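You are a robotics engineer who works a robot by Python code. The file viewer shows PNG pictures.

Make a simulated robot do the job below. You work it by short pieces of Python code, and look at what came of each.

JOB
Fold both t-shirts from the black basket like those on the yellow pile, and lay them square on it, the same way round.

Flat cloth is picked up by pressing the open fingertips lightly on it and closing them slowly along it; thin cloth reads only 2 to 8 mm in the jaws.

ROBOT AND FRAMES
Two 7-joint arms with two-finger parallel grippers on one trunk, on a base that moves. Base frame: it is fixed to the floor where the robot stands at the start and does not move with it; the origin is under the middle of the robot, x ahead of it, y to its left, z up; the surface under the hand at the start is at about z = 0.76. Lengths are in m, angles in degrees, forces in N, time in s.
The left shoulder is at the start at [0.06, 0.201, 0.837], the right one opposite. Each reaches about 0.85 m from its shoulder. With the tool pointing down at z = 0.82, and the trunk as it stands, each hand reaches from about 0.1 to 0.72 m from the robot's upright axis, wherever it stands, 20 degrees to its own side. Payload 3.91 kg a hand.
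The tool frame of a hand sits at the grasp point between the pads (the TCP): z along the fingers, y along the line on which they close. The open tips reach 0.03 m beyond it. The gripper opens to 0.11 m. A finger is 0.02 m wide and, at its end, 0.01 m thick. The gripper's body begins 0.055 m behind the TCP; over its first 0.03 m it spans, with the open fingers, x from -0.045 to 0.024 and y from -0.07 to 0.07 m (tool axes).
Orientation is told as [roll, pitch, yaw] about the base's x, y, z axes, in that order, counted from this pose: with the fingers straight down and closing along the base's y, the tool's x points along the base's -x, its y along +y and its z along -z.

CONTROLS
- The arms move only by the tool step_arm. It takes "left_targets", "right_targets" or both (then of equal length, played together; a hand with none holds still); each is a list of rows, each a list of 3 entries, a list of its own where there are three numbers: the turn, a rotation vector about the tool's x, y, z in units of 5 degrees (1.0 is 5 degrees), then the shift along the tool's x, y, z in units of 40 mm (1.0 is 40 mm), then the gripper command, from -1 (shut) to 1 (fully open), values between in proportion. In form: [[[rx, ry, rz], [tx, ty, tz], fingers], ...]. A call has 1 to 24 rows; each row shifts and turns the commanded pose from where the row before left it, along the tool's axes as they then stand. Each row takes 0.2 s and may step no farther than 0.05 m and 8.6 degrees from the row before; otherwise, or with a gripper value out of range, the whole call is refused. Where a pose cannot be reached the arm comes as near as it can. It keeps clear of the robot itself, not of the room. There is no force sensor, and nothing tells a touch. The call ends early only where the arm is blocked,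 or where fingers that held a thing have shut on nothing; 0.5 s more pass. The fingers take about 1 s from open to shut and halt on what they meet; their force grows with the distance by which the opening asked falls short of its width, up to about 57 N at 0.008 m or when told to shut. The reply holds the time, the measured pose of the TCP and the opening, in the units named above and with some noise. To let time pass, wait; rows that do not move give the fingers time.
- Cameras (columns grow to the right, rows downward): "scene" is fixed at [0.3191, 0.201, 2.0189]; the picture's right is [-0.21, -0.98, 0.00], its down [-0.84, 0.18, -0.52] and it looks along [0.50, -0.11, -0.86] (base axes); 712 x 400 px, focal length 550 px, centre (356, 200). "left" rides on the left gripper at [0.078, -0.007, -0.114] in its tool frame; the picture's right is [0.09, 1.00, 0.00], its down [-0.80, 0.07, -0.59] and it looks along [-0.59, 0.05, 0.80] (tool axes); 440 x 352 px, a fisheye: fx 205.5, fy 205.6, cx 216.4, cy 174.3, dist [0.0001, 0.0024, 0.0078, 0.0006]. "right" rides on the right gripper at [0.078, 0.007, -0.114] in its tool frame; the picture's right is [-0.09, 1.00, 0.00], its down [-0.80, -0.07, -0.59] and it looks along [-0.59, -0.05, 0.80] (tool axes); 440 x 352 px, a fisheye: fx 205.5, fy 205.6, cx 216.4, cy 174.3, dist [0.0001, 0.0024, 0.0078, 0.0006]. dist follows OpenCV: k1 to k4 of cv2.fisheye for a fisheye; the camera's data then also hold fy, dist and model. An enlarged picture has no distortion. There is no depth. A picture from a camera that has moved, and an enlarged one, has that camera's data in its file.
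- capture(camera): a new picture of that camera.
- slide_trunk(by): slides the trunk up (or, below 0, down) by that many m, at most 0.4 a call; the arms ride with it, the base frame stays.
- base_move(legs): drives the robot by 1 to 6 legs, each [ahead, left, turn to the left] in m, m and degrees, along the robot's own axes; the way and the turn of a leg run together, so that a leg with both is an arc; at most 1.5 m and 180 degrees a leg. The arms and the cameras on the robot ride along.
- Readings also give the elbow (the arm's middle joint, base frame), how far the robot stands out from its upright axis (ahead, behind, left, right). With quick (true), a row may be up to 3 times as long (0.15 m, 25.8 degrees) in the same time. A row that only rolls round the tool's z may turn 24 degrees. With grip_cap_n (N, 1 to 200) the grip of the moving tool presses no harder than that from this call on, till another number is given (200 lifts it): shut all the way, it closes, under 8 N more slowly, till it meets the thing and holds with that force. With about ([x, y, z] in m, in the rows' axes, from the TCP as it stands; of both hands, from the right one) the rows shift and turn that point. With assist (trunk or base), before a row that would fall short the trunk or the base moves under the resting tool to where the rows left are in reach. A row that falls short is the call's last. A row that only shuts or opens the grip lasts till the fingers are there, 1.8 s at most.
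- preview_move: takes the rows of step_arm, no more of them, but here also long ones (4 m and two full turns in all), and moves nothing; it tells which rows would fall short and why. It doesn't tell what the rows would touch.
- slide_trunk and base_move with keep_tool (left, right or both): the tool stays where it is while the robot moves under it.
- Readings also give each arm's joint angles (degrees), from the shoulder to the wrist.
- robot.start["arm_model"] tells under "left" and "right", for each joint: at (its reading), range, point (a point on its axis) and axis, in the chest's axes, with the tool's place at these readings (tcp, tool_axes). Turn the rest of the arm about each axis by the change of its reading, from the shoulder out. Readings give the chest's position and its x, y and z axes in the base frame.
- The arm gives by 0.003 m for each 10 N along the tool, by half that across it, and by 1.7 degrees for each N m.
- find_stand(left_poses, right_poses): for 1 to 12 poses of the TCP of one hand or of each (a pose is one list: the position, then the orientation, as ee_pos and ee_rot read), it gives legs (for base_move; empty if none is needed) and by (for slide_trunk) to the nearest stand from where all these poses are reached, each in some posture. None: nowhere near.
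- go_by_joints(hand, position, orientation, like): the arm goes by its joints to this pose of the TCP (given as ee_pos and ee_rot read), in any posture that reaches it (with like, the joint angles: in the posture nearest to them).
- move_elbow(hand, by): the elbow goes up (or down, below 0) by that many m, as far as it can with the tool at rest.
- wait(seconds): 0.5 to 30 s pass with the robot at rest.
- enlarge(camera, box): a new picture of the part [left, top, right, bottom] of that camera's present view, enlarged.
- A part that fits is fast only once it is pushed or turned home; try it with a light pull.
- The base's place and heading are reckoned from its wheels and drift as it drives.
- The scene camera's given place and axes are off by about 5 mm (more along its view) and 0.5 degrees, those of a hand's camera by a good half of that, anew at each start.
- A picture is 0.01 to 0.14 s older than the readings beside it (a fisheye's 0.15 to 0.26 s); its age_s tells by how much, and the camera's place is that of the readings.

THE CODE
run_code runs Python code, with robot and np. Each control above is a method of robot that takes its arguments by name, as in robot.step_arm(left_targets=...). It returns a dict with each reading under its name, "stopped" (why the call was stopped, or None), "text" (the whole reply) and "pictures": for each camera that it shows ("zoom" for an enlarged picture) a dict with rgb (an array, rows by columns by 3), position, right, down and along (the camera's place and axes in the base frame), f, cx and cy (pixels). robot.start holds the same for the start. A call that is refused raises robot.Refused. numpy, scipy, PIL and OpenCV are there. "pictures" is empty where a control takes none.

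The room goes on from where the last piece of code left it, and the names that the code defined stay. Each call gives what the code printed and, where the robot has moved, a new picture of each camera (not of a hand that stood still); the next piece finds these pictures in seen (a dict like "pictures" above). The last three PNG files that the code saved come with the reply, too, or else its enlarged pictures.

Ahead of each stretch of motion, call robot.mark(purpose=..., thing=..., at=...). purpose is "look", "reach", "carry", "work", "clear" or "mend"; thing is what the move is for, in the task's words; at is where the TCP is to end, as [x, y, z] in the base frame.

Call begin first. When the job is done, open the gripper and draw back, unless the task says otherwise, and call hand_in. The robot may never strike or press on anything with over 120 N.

Request:
begin()

```text
The code runs in /workdir/runs/start0.
t: 0.0
left_ee_pos: [0.3638, 0.3104, 0.9994]
left_ee_rot: [0.0, 0.0, 0.0]
left_width: 0.11
left_joint angles: [-1.7, -0.9, 2.8, 82.7, -20.2, 99.3, 1.4]
left_elbow: [0.054, 0.317, 1.155]
right_ee_pos: [0.4433, -0.0456, 0.9995]
right_ee_rot: [0.0, 0.0, 0.0]
right_width: 0.11
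right_joint angles: [-24.9, 28.4, 17.9, 63.6, -23.8, 102.1, 39.4]
right_elbow: [0.206, -0.24, 1.14]
trunk travel left (down, up): [-0.281, 0.309]
robot x, y, heading: [0.0019, -0.002, 0.0]
stands out: [0.5, 0.29, 0.38, 0.32]
chest position: [0.0012, 0.0005, 0.837]
chest axes: [[1.0, 0.0, -0.0015], [0.0, 1.0, -0.0006], [0.0015, 0.0006, 1.0]]
at 0 s; pictures: scene, right, left
```

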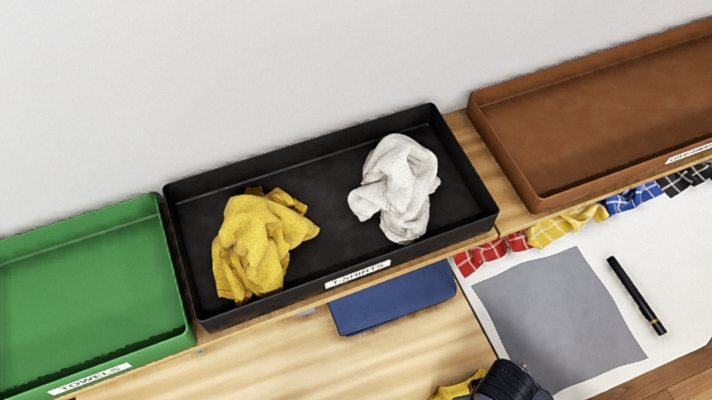

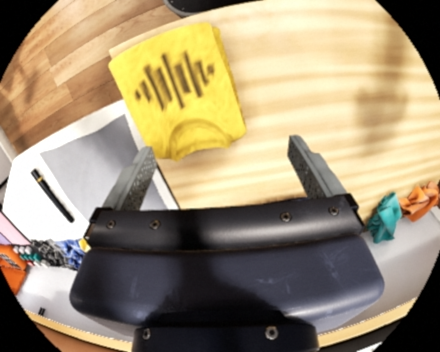

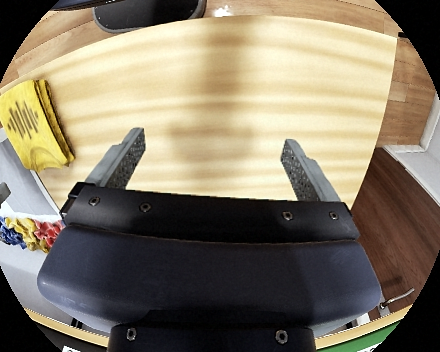

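```python
import json
print(robot.start.keys())
for k,v in robot.start['pictures'].items():
    print(k, {a:(b if a!='rgb' else b.shape) for a,b in v.items()})
print(robot.start['arm_model'])
print(robot.start['text'])
r=robot.enlarge(camera='scene',box=[150,80,510,340])
r2=robot.enlarge(camera='right',box=[90,0,270,180])
r3=robot.enlarge(camera='left',box=[0,60,120,190])
print({a:(b if a!='rgb' else b.shape) for a,b in r2['pictures']['zoom'].items()})
```

```text
dict_keys(['stopped', 'text', 't', 'left_ee_pos', 'left_ee_rot', 'left_width', 'left_joint angles', 'left_elbow', 'right_ee_pos', 'right_ee_rot', 'right_width', 'right_joint angles', 'right_elbow', 'trunk travel left (down, up)', 'robot x, y, heading', 'stands out', 'chest position', 'chest axes', 'pictures', 'arm_model'])
scene {'position': array([0.3191, 0.201 , 2.0189]), 'right': array([-0.2136, -0.9769,  0.    ]), 'down': array([-0.8364,  0.1829, -0.5168]), 'along': array([ 0.5048, -0.1104, -0.8561]), 'f': 549.5, 'cx': 356.0, 'cy': 200.0, 'age_s': 0.117, 'rgb': (400, 712, 3)}
right {'position': array([ 0.3648, -0.0384,  1.1119]), 'right': array([8.93e-02, 9.96e-01, 4.00e-04]), 'down': array([ 0.8013, -0.0721,  0.594 ]), 'along': array([ 0.5917, -0.0528, -0.8045]), 'f': 205.5, 'cx': 216.4, 'cy': 174.3, 'fy': 205.6, 'dist': array([0.0001, 0.0024, 0.0078, 0.0006]), 'model': 'fisheye', 'age_s': 0.184, 'rgb': (352, 440, 3)}
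left {'position': array([0.2854, 0.3028, 1.1132]), 'right': array([-8.770e-02,  9.962e-01, -2.000e-04]), 'down': array([0.8016, 0.0707, 0.5937]), 'along': array([ 0.5914,  0.0519, -0.8046]), 'f': 205.5, 'cx': 216.4, 'cy': 174.3, 'fy': 205.6, 'dist': array([0.0001, 0.0024, 0.0078, 0.0006]), 'model': 'fisheye', 'age_s': 0.183, 'rgb': (352, 440, 3)}
{'left': {'at': [-1.71, -0.94, 2.84, 82.66, -20.22, 99.29, 1.44], 'range': [[-129.0, 129.0], [-84.0, 118.0], [-147.0, 147.0], [2.0, 152.0], [-164.0, 164.0], [-115.0, 115.0], [-172.0, 172.0]], 'point': [[0.059, 0.1458, -0.1508], [0.0588, 0.2009, 0.0004], [0.057, 0.2357, 0.0957], [0.0528, 0.3168, 0.3179], [0.1512, 0.3143, 0.3342], [0.3605, 0.3091, 0.3689], [0.3606, 0.3092, 0.2989]], 'axis': [[-0.0014, 0.3424, 0.9396], [0.0303, 0.9391, -0.3422], [0.0178, -0.3428, -0.9393], [0.0798, 0.9369, -0.3404], [-0.9862, 0.0245, -0.1636], [0.0248, 0.9997, 0.0006], [-0.0021, -0.0005, 1.0]], 'slides': [False, False, False, False, False, False, False], 'tcp': [0.3609, 0.3092, 0.1639], 'tool_axes': [[-1.0, -0.0003, -0.0021], [-0.0003, 1.0, 0.0005], [0.0021, 0.0005, -1.0]]}, 'right': {'at': [-24.92, 28.41, 17.88, 63.64, -23.8, 102.08, 39.4], 'range': [[-129.0, 129.0], [-84.0, 118.0], [-147.0, 147.0], [2.0, 152.0], [-164.0, 164.0], [-115.0, 115.0], [-172.0, 172.0]], 'point': [[0.059, -0.1466, -0.151], [0.0588, -0.2019, 0.0002], [0.1024, -0.2134, 0.091], [0.2042, -0.2404, 0.3029], [0.2796, -0.1785, 0.324], [0.4399, -0.0469, 0.3689], [0.4401, -0.0469, 0.2989]], 'axis': [[0.0014, 0.3434, -0.9392], [-0.4218, 0.8518, 0.3109], [0.4302, -0.1138, 0.8956], [-0.6465, 0.6536, 0.3936], [0.7556, 0.6199, 0.2117], [-0.6342, 0.7732, -0.0008], [0.0024, 0.0009, -1.0]], 'slides': [False, False, False, False, False, False, False], 'tcp': [0.4404, -0.0467, 0.1639], 'tool_axes':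 [[-1.0, 0.0007, -0.0024], [0.0007, 1.0, 0.0009], [0.0024, 0.0009, -1.0]]}}
t: 0.0
left_ee_pos: [0.3638, 0.3104, 0.9994]
left_ee_rot: [0.0, 0.0, 0.0]
left_width: 0.11
left_joint angles: [-1.7, -0.9, 2.8, 82.7, -20.2, 99.3, 1.4]
left_elbow: [0.054, 0.317, 1.155]
right_ee_pos: [0.4433, -0.0456, 0.9995]
right_ee_rot: [0.0, 0.0, 0.0]
right_width: 0.11
right_joint angles: [-24.9, 28.4, 17.9, 63.6, -23.8, 102.1, 39.4]
right_elbow: [0.206, -0.24, 1.14]
trunk travel left (down, up): [-0.281, 0.309]
robot x, y, heading: [0.0019, -0.002, 0.0]
stands out: [0.5, 0.29, 0.38, 0.32]
chest position: [0.0012, 0.0005, 0.837]
chest axes: [[1.0, 0.0, -0.0015], [0.0, 1.0, -0.0006], [0.0015, 0.0006, 1.0]]
{'position': array([ 0.3648, -0.0384,  1.1119]), 'right': array([8.93e-02, 9.96e-01, 4.00e-04]), 'down': array([ 0.8013, -0.0721,  0.594 ]), 'along': array([ 0.5917, -0.0528, -0.8045]), 'f': 316.2, 'cx': 319.3, 'cy': 429.8, 'age_s': 0.184, 'rgb': (440, 440, 3)}
at 0 s; pictures: 002_zoom.png, 003_zoom.png, 004_zoom.png
```

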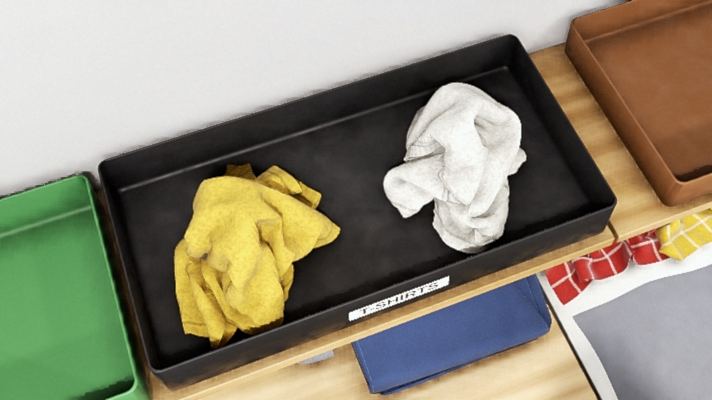

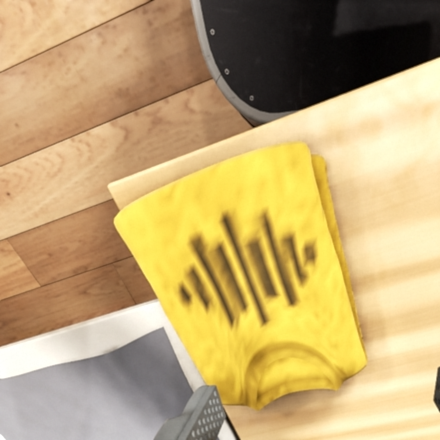

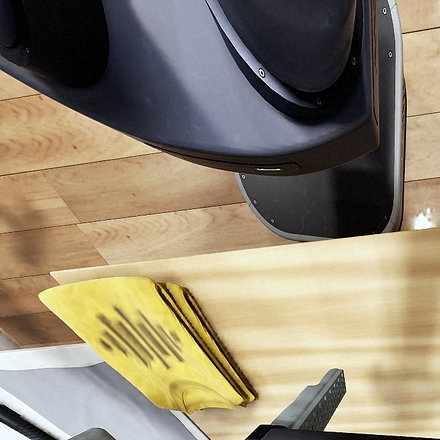

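```python
import cv2, numpy as np
from PIL import Image, ImageDraw
from scipy.spatial.transform import Rotation as Rot
np.set_printoptions(precision=4,suppress=True)
def proj(cam,P):
    P=np.asarray(P,float); d=P-cam['position']
    x=d@cam['right']; y=d@cam['down']; z=d@cam['along']
    if cam.get('model')=='fisheye':
        r=np.hypot(x,y)+1e-12; th=np.arctan2(r,z); k=cam['dist']
        td=th*(1+k[0]*th**2+k[1]*th**4+k[2]*th**6+k[3]*th**8)
        return np.stack([cam['cx']+cam['f']*td*x/r, cam['cy']+cam.get('fy',cam['f'])*td*y/r],-1)
    z=np.where(z>1e-6,z,1e-6)
    return np.stack([cam['cx']+cam['f']*x/z, cam['cy']+cam['f']*y/z],-1)
def ray(cam,uv):
    u=(uv[0]-cam['cx'])/cam['f']; v=(uv[1]-cam['cy'])/cam.get('fy',cam['f'])
    if cam.get('model')=='fisheye':
        td=np.hypot(u,v)+1e-12; k=cam['dist']; th=td
        for i in range(30):
            th=th-(th*(1+k[0]*th**2+k[1]*th**4+k[2]*th**6+k[3]*th**8)-td)/(1+3*k[0]*th**2+5*k[1]*th**4+7*k[2]*th**6+9*k[3]*th**8)
        d=np.sin(th)*(u/td*cam['right']+v/td*cam['down'])+np.cos(th)*cam['along']
    else:
        d=u*cam['right']+v*cam['down']+cam['along']
    return d/np.linalg.norm(d)
def onz(cam,uv,z):
    d=ray(cam,uv); return cam['position']+d*(z-cam['position'][2])/d[2]
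def tri(*obs):
    A=np.zeros((3,3));b=np.zeros(3)
    for cam,uv in obs:
        d=ray(cam,uv);M=np.eye(3)-np.outer(d,d);A+=M;b+=M@cam['position']
    p=np.linalg.solve(A,b)
    return p,[float(np.linalg.norm(np.cross(ray(c,u),p-c['position']))) for c,u in obs]
def ortho(cam,z,xr,yr,s=1000,name=None,grid=0.05):
    # picture: up = +x, left = +y
    xs=np.arange(xr[1],xr[0],-1/s); ys=np.arange(yr[1],yr[0],-1/s)
    X,Y=np.meshgrid(xs,ys,indexing='ij')
    uv=proj(cam,np.stack([X,Y,np.full_like(X,z)],-1)).astype(np.float32)
    im=cv2.remap(np.ascontiguousarray(cam['rgb']),uv[...,0],uv[...,1],cv2.INTER_CUBIC)
    im=Image.fromarray(im); 
    if grid:
        d=ImageDraw.Draw(im,'RGBA')
        for gx in np.arange(np.ceil(xr[0]/grid)*grid,xr[1],grid):
            r=(xr[1]-gx)*s; d.line([(0,r),(im.width,r)],fill=(0,120,255,70)); d.text((2,r-10),'%.2f'%gx,fill=(255,0,0,255))
        for gy in np.arange(np.ceil(yr[0]/grid)*grid,yr[1],grid):
            c=(yr[1]-gy)*s; d.line([(c,0),(c,im.height)],fill=(0,120,255,70)); d.text((c+1,1),'%.2f'%gy,fill=(255,0,0,255))
    if name: im.save(name)
    return im
P0=robot.start['pictures']
ortho(P0['right'],0.76,(0.15,1.0),(-0.6,0.6),800,'a.png',0.1)
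ortho(P0['left'],0.76,(0.15,1.0),(-0.4,1.0),700,'b.png',0.1)
ortho(P0['scene'],0.76,(0.4,1.4),(-0.7,0.8),700,'c.png',0.1)
```

```text
at 0 s; pictures: a.png, b.png, c.png
```

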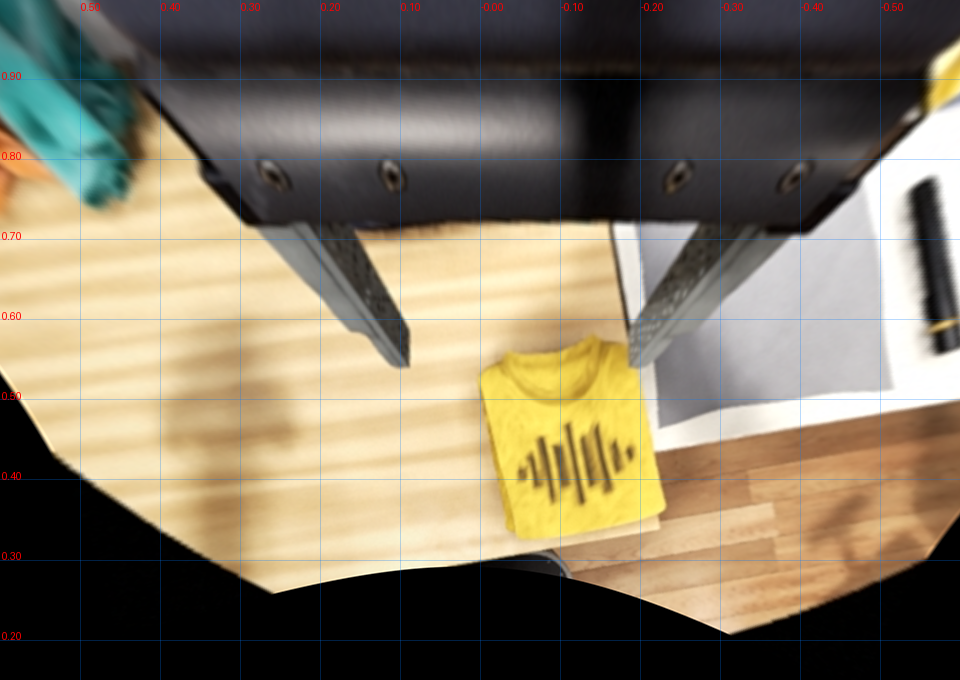

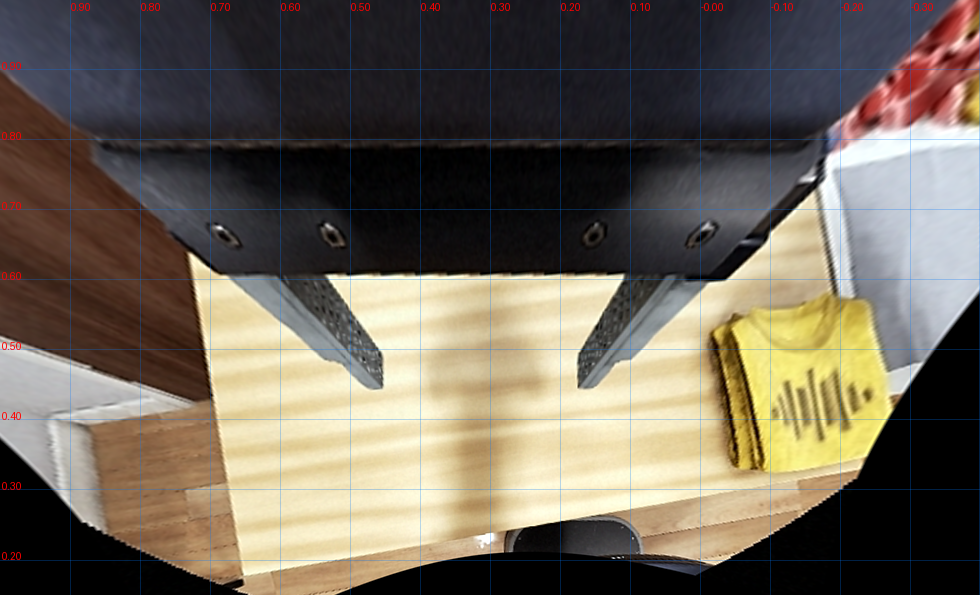

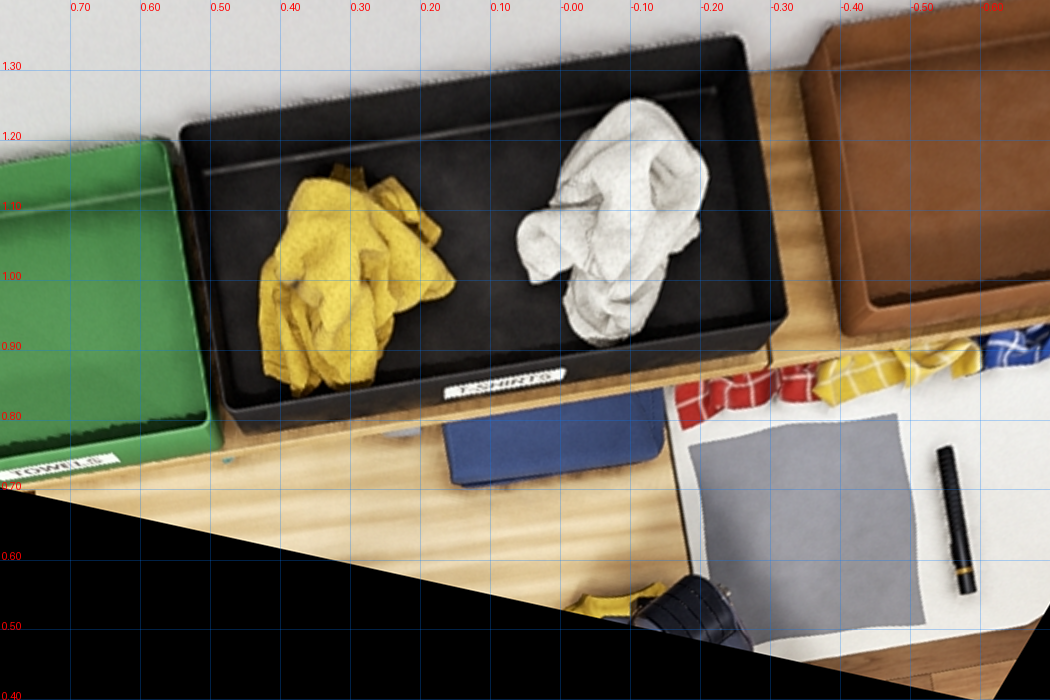

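```python
def up(cam,name,k=3,box=None):
    im=Image.fromarray(cam['rgb'])
    if box: im=im.crop(box)
    im=im.resize((int(im.width*k),int(im.height*k)),Image.BICUBIC); im.save(name)
up(P0['left'],'a.png');up(P0['right'],'b.png')
zl=robot.enlarge(camera='left',box=[0,70,90,180])['pictures']['zoom']
up(zl,'c.png',2)
```

```text
at 0 s; pictures: a.png, b.png, c.png
```

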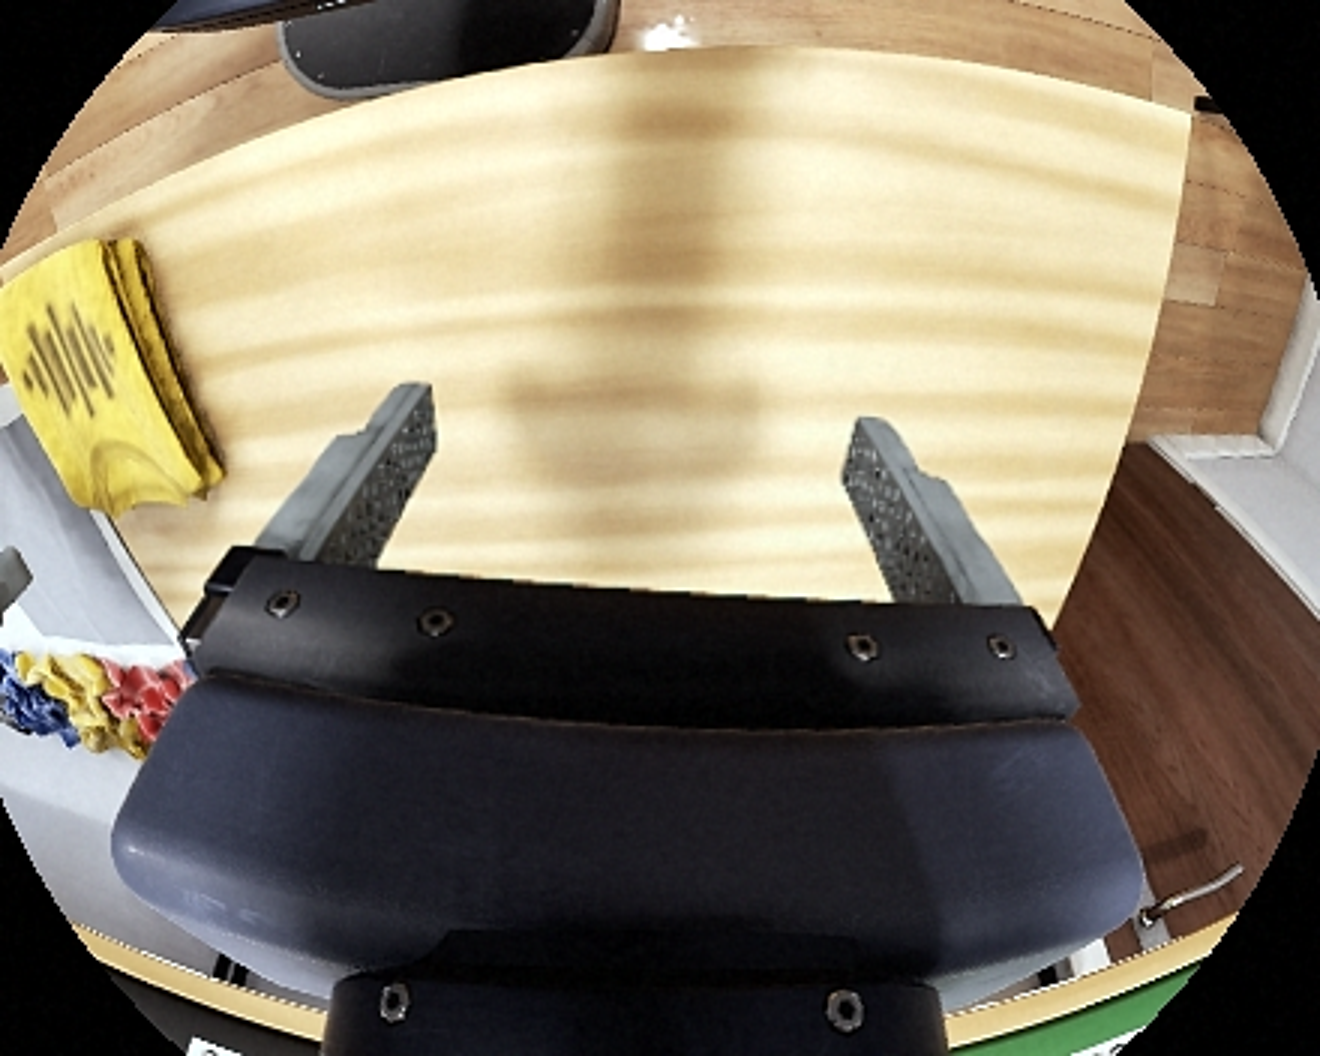

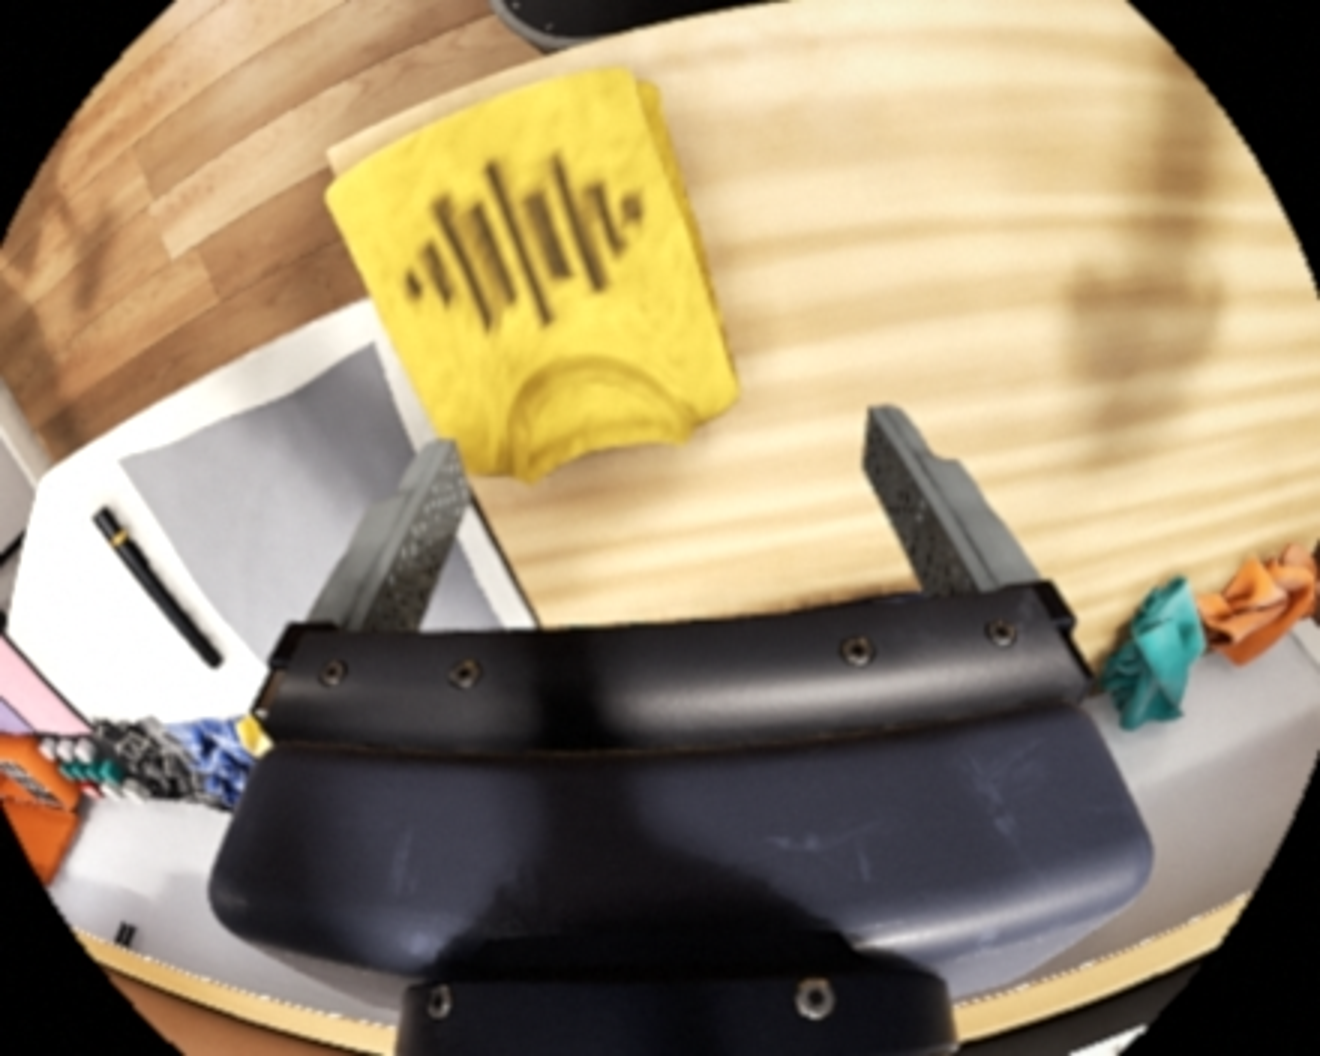

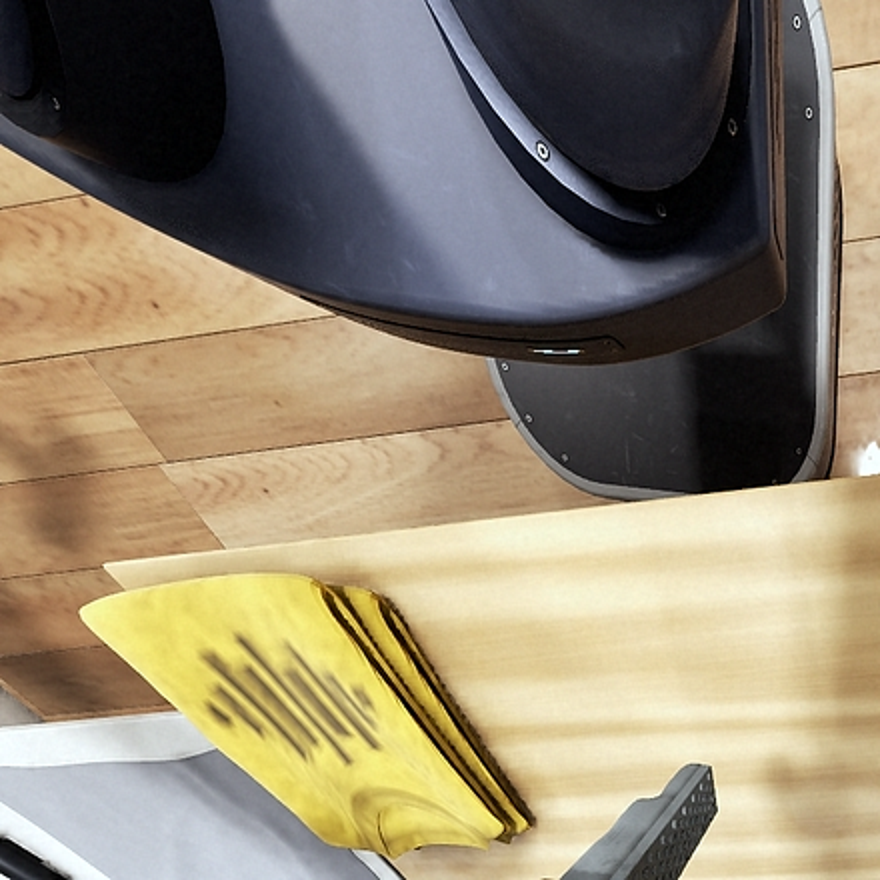

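```python
zl=robot.enlarge(camera='left',box=[10,110,85,175])['pictures']['zoom']
up(zl,'a.png',2)
zr=robot.enlarge(camera='right',box=[100,15,255,170])['pictures']['zoom']
up(zr,'b.png',2)
zs=robot.enlarge(camera='scene',box=[170,240,410,375])['pictures']['zoom']
up(zs,'c.png',1.5)
```

```text
at 0 s; pictures: a.png, b.png, c.png
```

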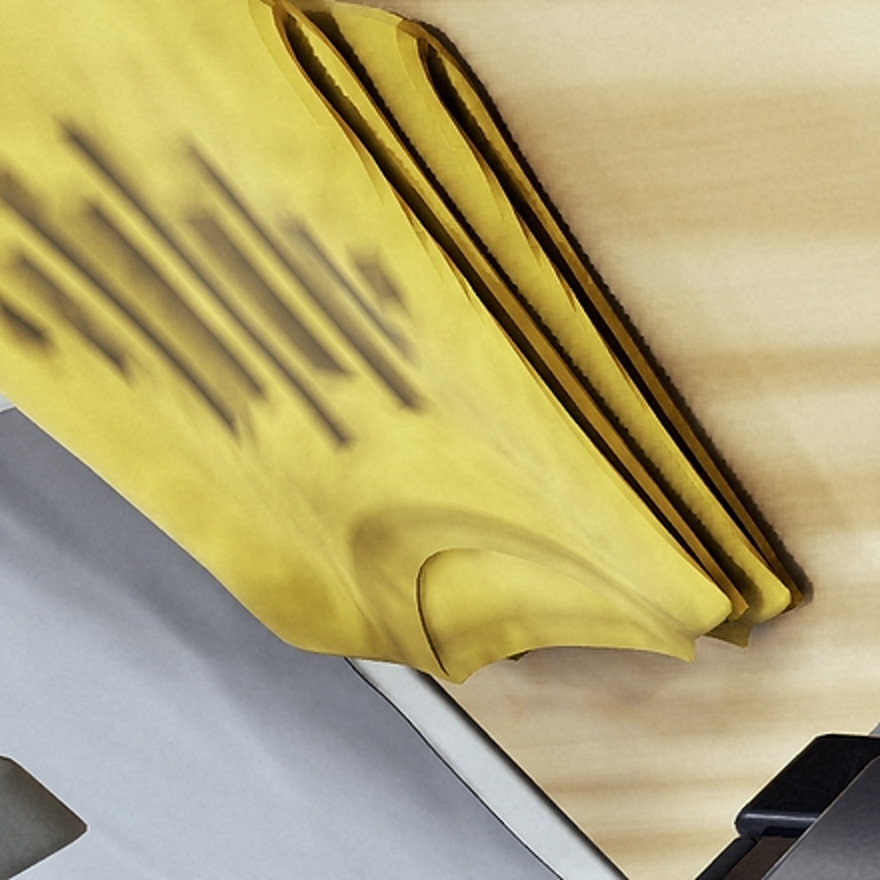

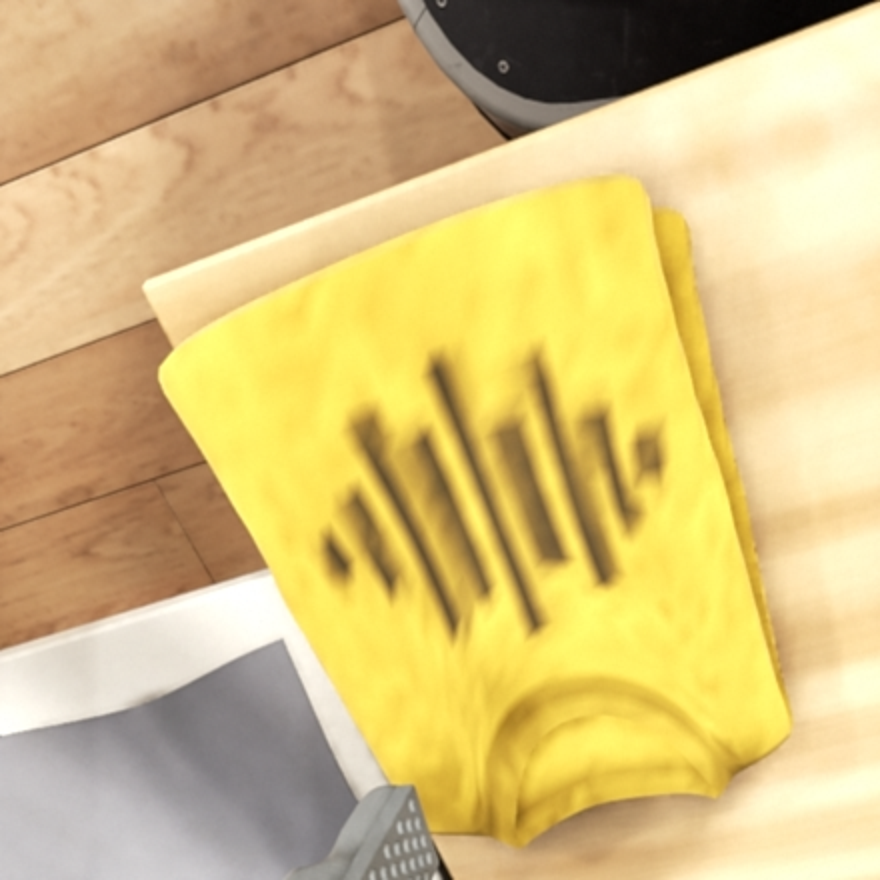

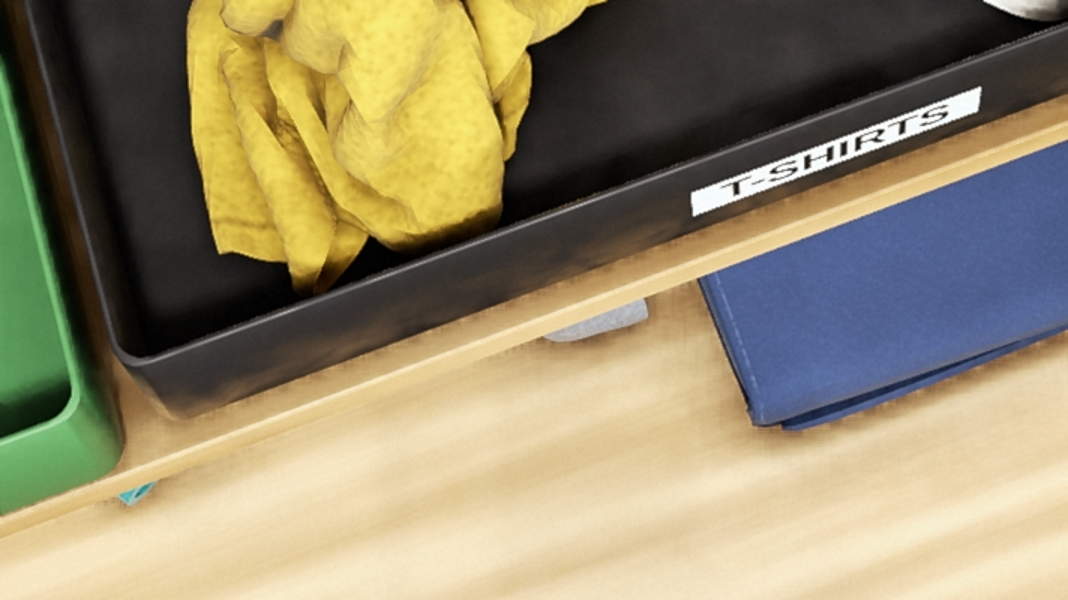

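```python
for n,a,b in [('collarR',(460,683),(520,846)),('collarL',(692,660),(717,797)),('bar near',(62,122),(440,355)),('bar far',(345,445),(537,632)),('cornerFL',(730,612),(790,735))]:
    print(n,tri((zl,np.array(a)/2),(zr,np.array(b)/2)))
# table corner near right
print('tablecorner',onz(zr,(145/2,287/2),0.76))
def plane(cam,uvs):
    D=np.array([ray(cam,u) for u in uvs]); n=np.linalg.svd(D)[2][-1]; return n,n@cam['position']
def line2(p1,p2,ys):
    for y in ys:
        A=np.array([p1[0],p2[0],[0,1,0]]);print(np.linalg.solve(A,[p1[1],p2[1],y]))
ps_low=plane(zs,np.array([(0,537),(540,338),(1067,139)])/1.5)
ps_top=plane(zs,np.array([(0,520),(540,320),(1067,120)])/1.5)
pl_low=plane(P0['left'],np.array([(75,922),(325,1013),(945,1015),(1235,913)])/3)
pl_top=plane(P0['left'],np.array([(92,950),(325,1043),(945,1046),(1205,960)])/3)
pr_low=plane(P0['right'],np.array([(78,930),(395,1025),(955,1010),(1248,890)])/3)
print('low');line2(ps_low,pl_low,[-0.2,0.2,0.6]);line2(ps_low,pr_low,[-0.2,0.2,0.6])
print('top');line2(ps_top,pl_top,[-0.2,0.2,0.6])
# table edges
L=P0['left']
for uv in [(1190,115),(1058,625),(700,47),(300,128),(0,272)]: print(onz(L,np.array(uv)/3,0.76))
print(tri((zr,(145/2,287/2)),(robot.enlarge(camera='left',box=[0,70,90,180])['pictures']['zoom'],(104/2,565/2))))
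```

```text
collarR (array([ 0.556 , -0.1277,  0.799 ]), [0.002815649182381663, 0.002815649182381566])
collarL (array([ 0.5385, -0.0346,  0.7975]), [0.0033016015643332008, 0.003301601564332995])
bar near (array([ 0.3646, -0.1149,  0.8028]), [0.004702810364889358, 0.004702810364889478])
bar far (array([ 0.4552, -0.1002,  0.804 ]), [0.004236057626398821, 0.004236057626398839])
cornerFL (array([ 0.5083, -0.0026,  0.8052]), [0.002606839996832698, 0.0026068399968325897])
tablecorner [ 0.3411 -0.2227  0.76  ]
low
[ 0.7348 -0.2     1.0825]
[0.6692 0.2    1.0832]
[0.6037 0.6    1.0839]
[ 0.7355 -0.2     1.0807]
[0.6696 0.2    1.0822]
[0.6037 0.6    1.0838]
top
[ 0.7376 -0.2     1.0977]
[0.67   0.2    1.1004]
[0.6023 0.6    1.1031]
[0.1792 0.653  0.76  ]
[0.6346 0.74   0.76  ]
[0.2351 0.3249 0.76  ]
[0.2781 0.0978 0.76  ]
[ 0.3362 -0.2299  0.76  ]
(array([ 0.3365, -0.2216,  0.7649]), [0.005078658506253938, 0.005078658506253846])
at 0 s; pictures: 009_zoom.png
```

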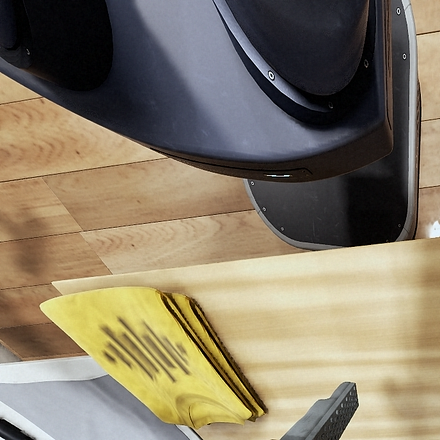

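```python
zy=robot.enlarge(camera='scene',box=[195,175,335,315])['pictures']['zoom']
zw=robot.enlarge(camera='scene',box=[330,122,460,252])['pictures']['zoom']
print(zy['rgb'].shape)
up(zy,'a.png',2.2);up(zw,'b.png',2.2)
TH=np.radians(10.2)
U=np.array([np.cos(TH),np.sin(TH),0]);V=np.array([-np.sin(TH),np.cos(TH),0]);Z=np.array([0,0,1.])
RT=np.stack([U,V,Z],1)
def toT(p): return np.asarray(p)@RT
def toB(p): return np.asarray(p)@RT.T
def camT(cam):
    c=dict(cam)
    for k in('position','right','down','along'): c[k]=toT(cam[k])
    return c
ortho(camT(P0['scene']),1.11,(0.55,1.15),(-0.35,0.6),1100,'c.png',0.05)
```

```text
(400, 712, 3)
at 0 s; pictures: a.png, b.png, c.png
```

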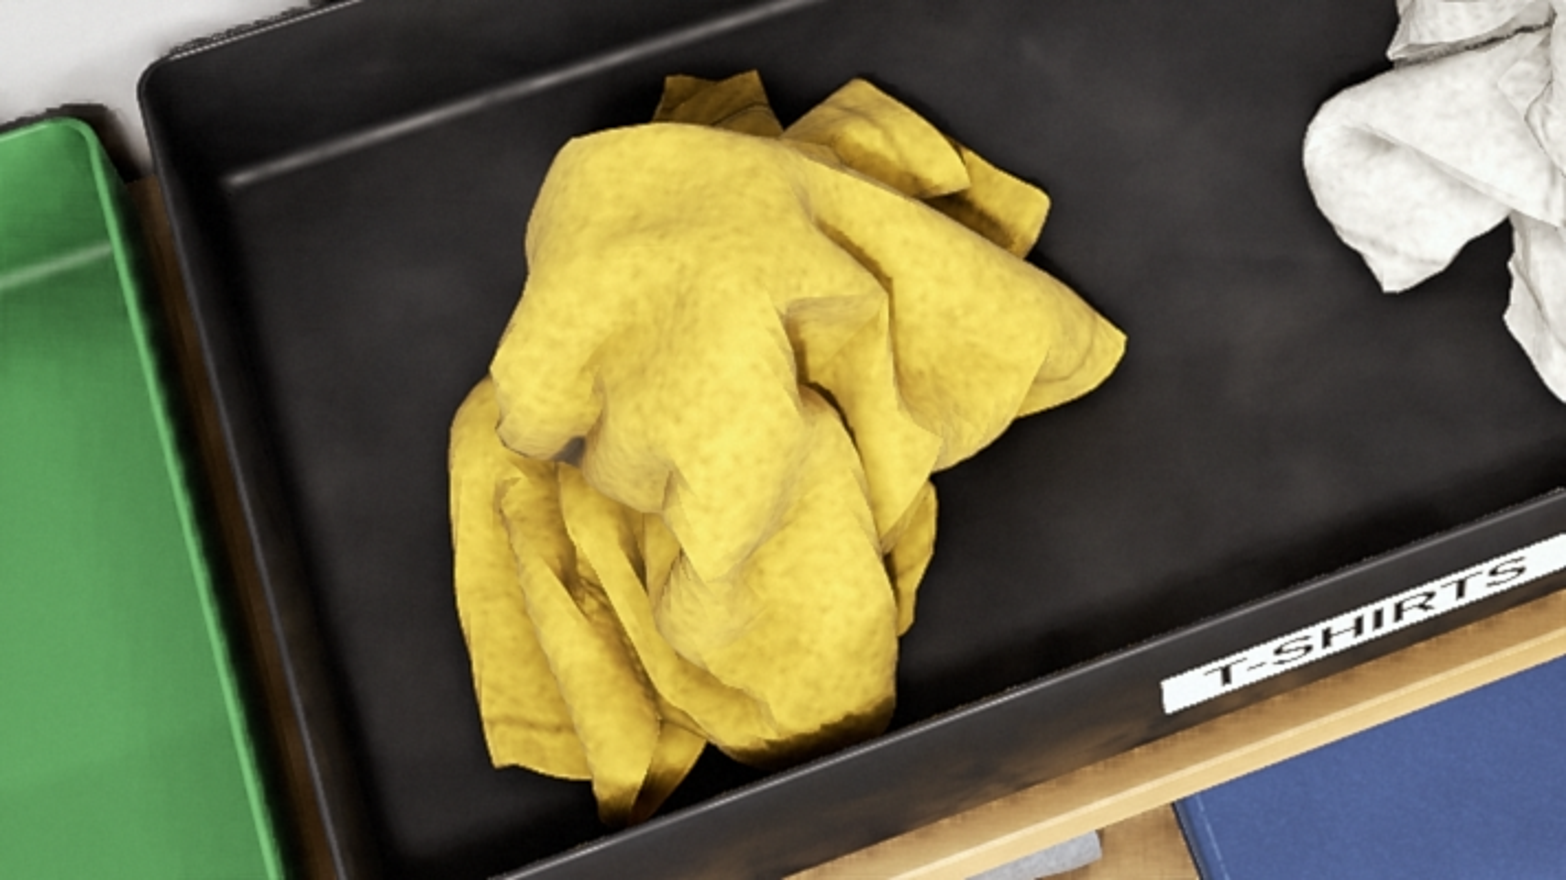

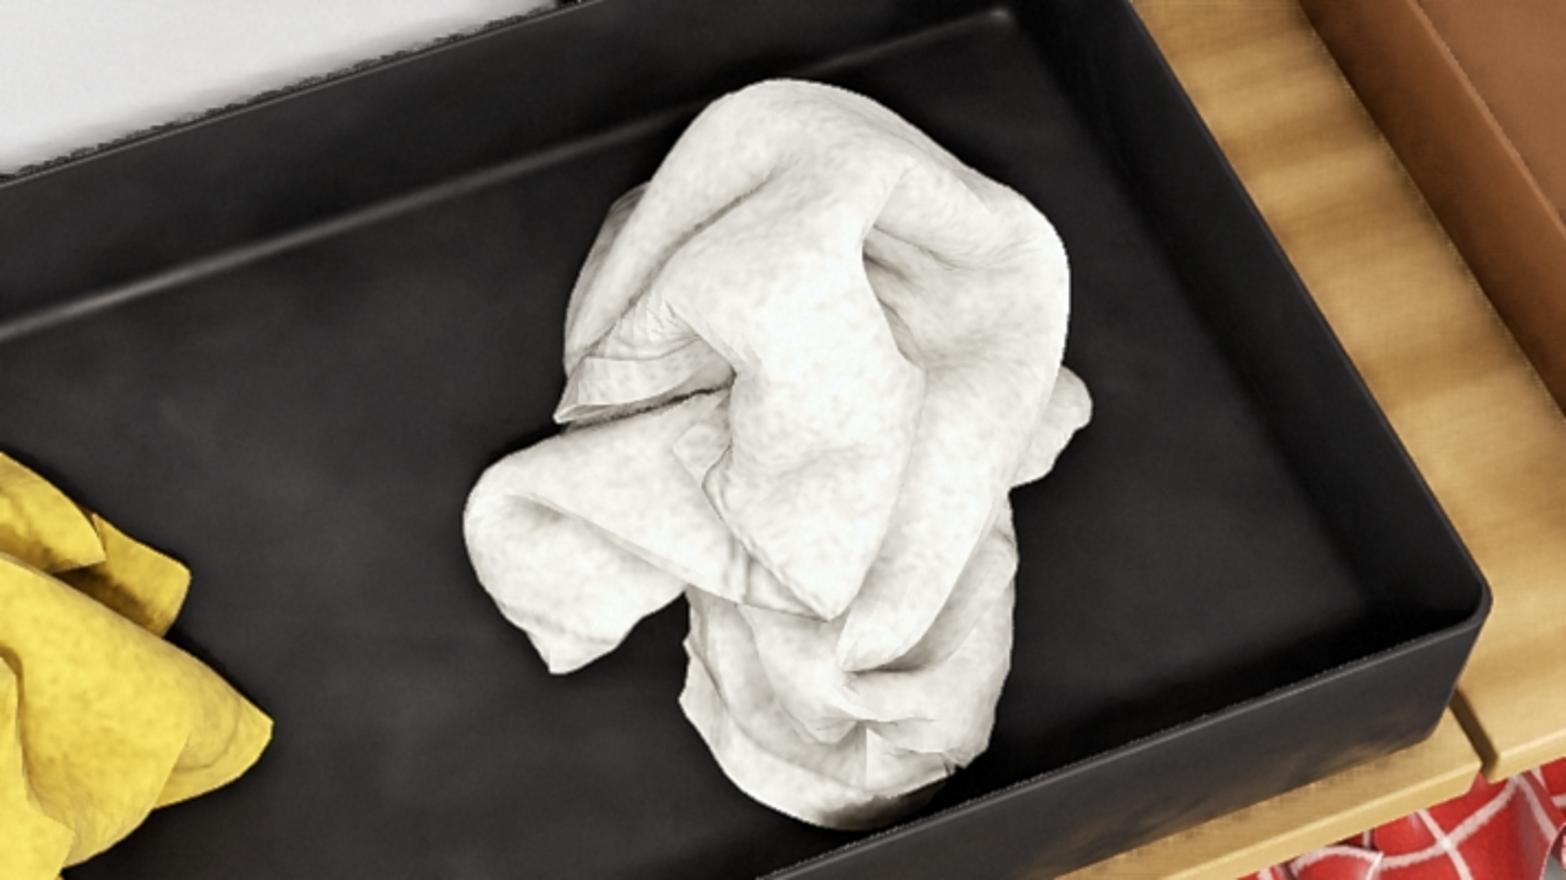

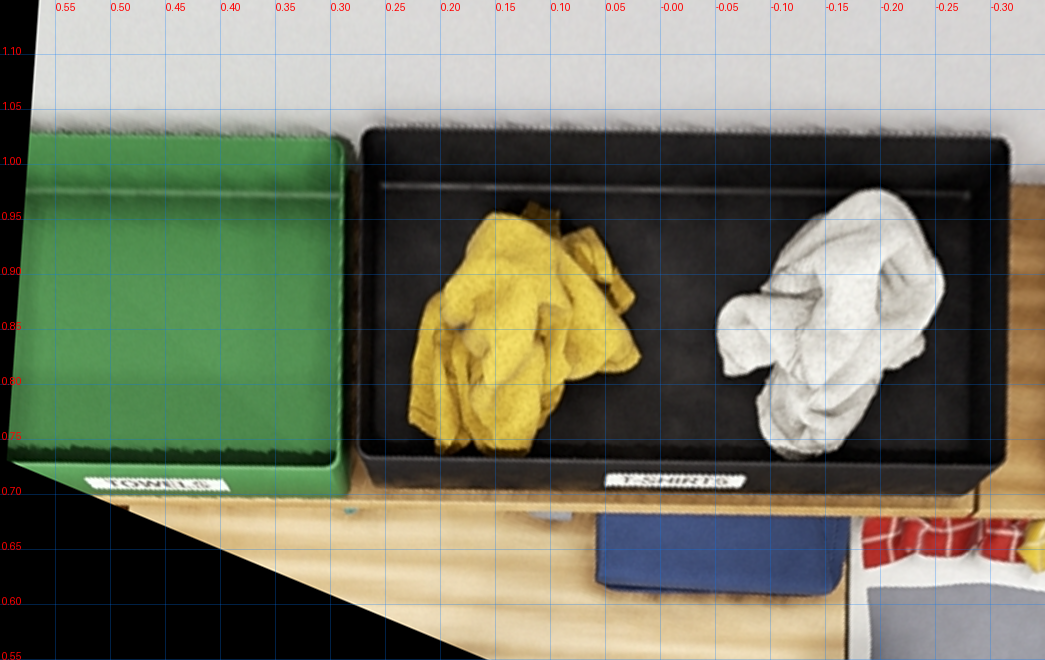

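```python
a=robot.enlarge(camera='left',box=[40,0,220,60])['pictures']['zoom']
b=robot.enlarge(camera='right',box=[150,0,400,40])['pictures']['zoom']
c=robot.enlarge(camera='left',box=[0,0,440,100])['pictures']['zoom']
for z in(a,b,c): print(z['f'],z['cx'],z['cy'],z['rgb'].shape,z['along'])
up(a,'a.png',2);up(b,'b.png',2);up(c,'c.png',2)
zA,zB,zC=a,b,c
```

```text
203.0 435.2 435.2 (440, 440, 3) [ 0.5914  0.0519 -0.8046]
169.6 76.2 363.5 (440, 440, 3) [ 0.5917 -0.0528 -0.8045]
102.6 219.8 219.8 (440, 440, 3) [ 0.5914  0.0519 -0.8046]
at 0 s; pictures: a.png, b.png, c.png
```

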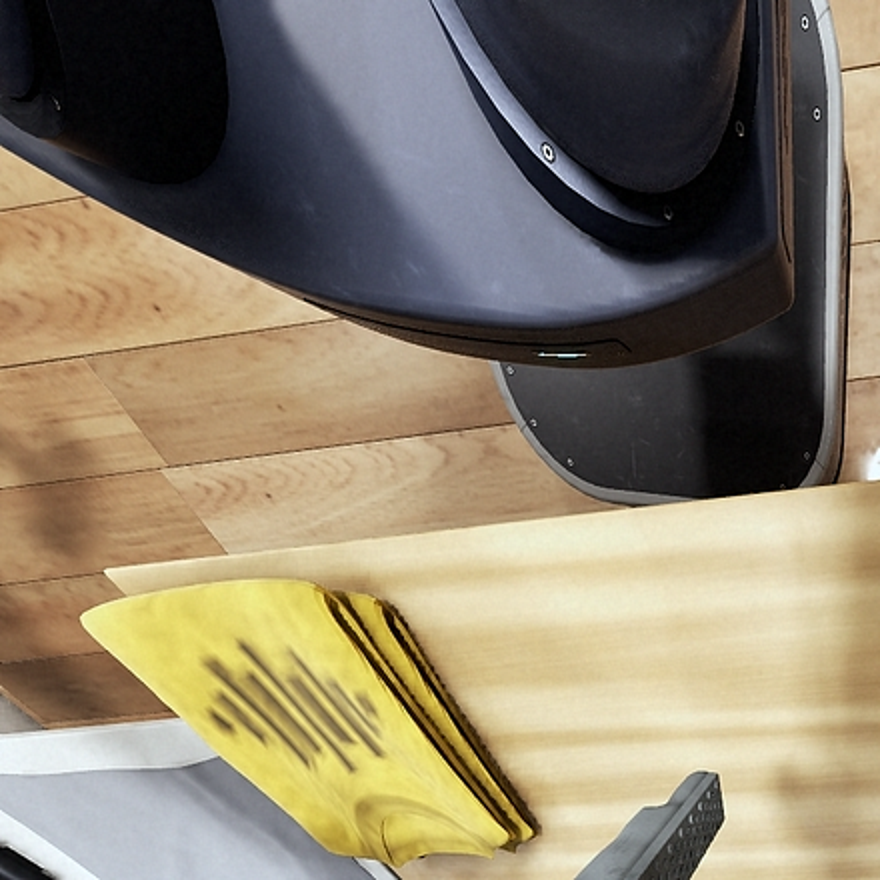

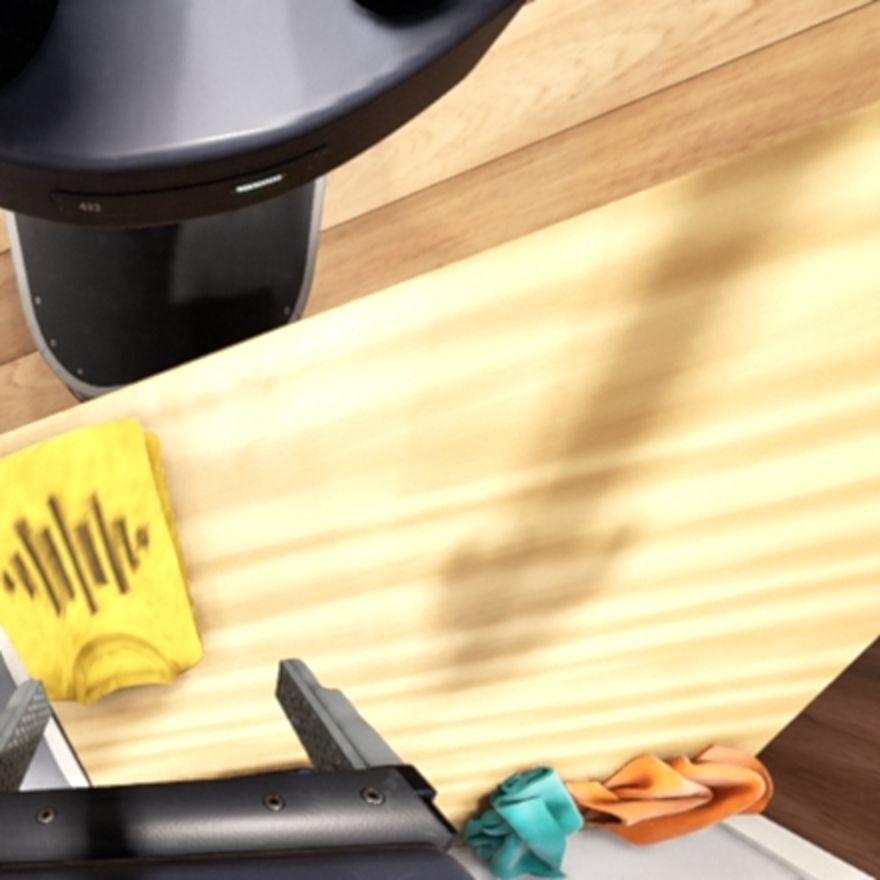

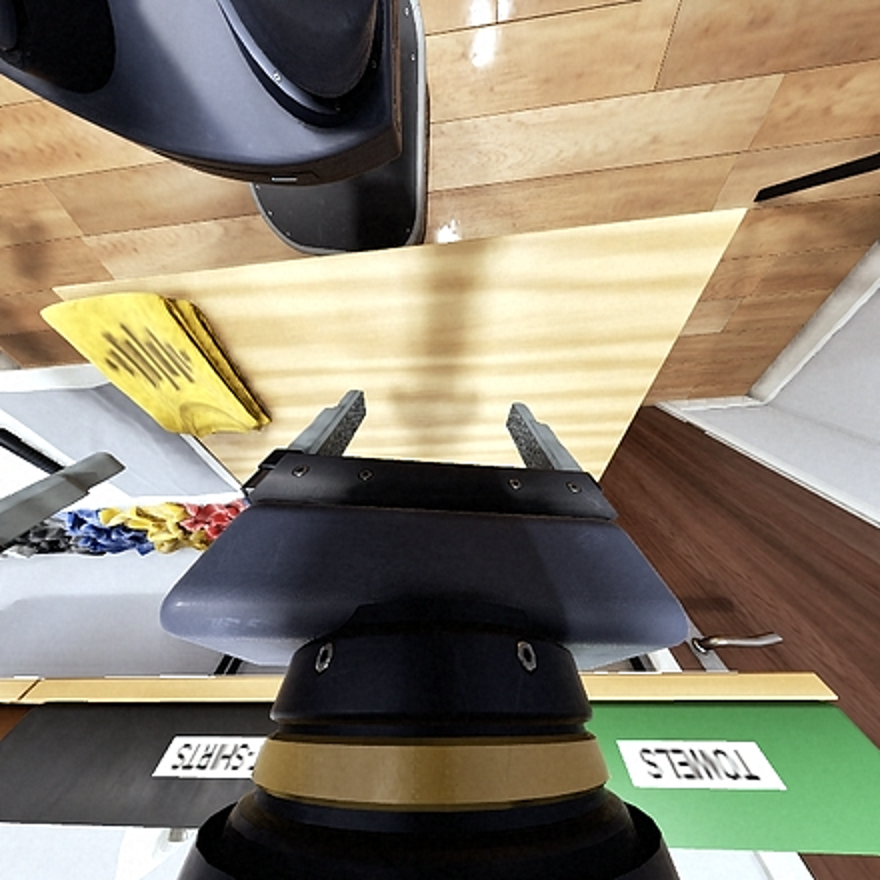

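```python
print('LED',tri((zA,(280,177)),(zB,(129,92))))
print('screw',tri((zA,(285,231)),(zB,(40,185.5))))
print('pole foot',toT(onz(zC,(755/2,198/2),0)), toT(ray(zC,(440,80))))
print('door foot',toT(onz(zC,(660/2,405/2),0)),toT(onz(zC,(760/2,400/2),0)))
print('teal',toT(onz(zB,(535/2,768/2),0.77)),'orange',toT(onz(zB,(640/2,757/2),0.77)),toT(onz(zB,(720/2,745/2),0.77)))
ortho(camT(zB),0.76,(0.2,1.0),(-0.35,0.75),900,'a.png',0.05)
ortho(camT(zr),0.803,(0.28,0.6),(-0.33,-0.02),2500,'b.png',0.02)
ortho(camT(P0['scene']),0.76,(0.4,0.9),(-0.35,0.75),900,'c.png',0.05)
```

```text
LED (array([0.1807, 0.0614, 0.6389]), [0.0051157687046223645, 0.005115768704622384])
screw (array([ 0.2004, -0.1518,  0.2675]), [0.005681939751511321, 0.005681939751511356])
pole foot [0.1762 1.404  0.    ] [-0.1125  0.7989 -0.5908]
door foot [1.0146 1.5125 0.    ] [1.0334 2.0822 0.    ]
teal [0.8027 0.3203 0.77  ] orange [0.817  0.4486 0.77  ] [0.8199 0.5377 0.77  ]
at 0 s; pictures: a.png, b.png, c.png
```

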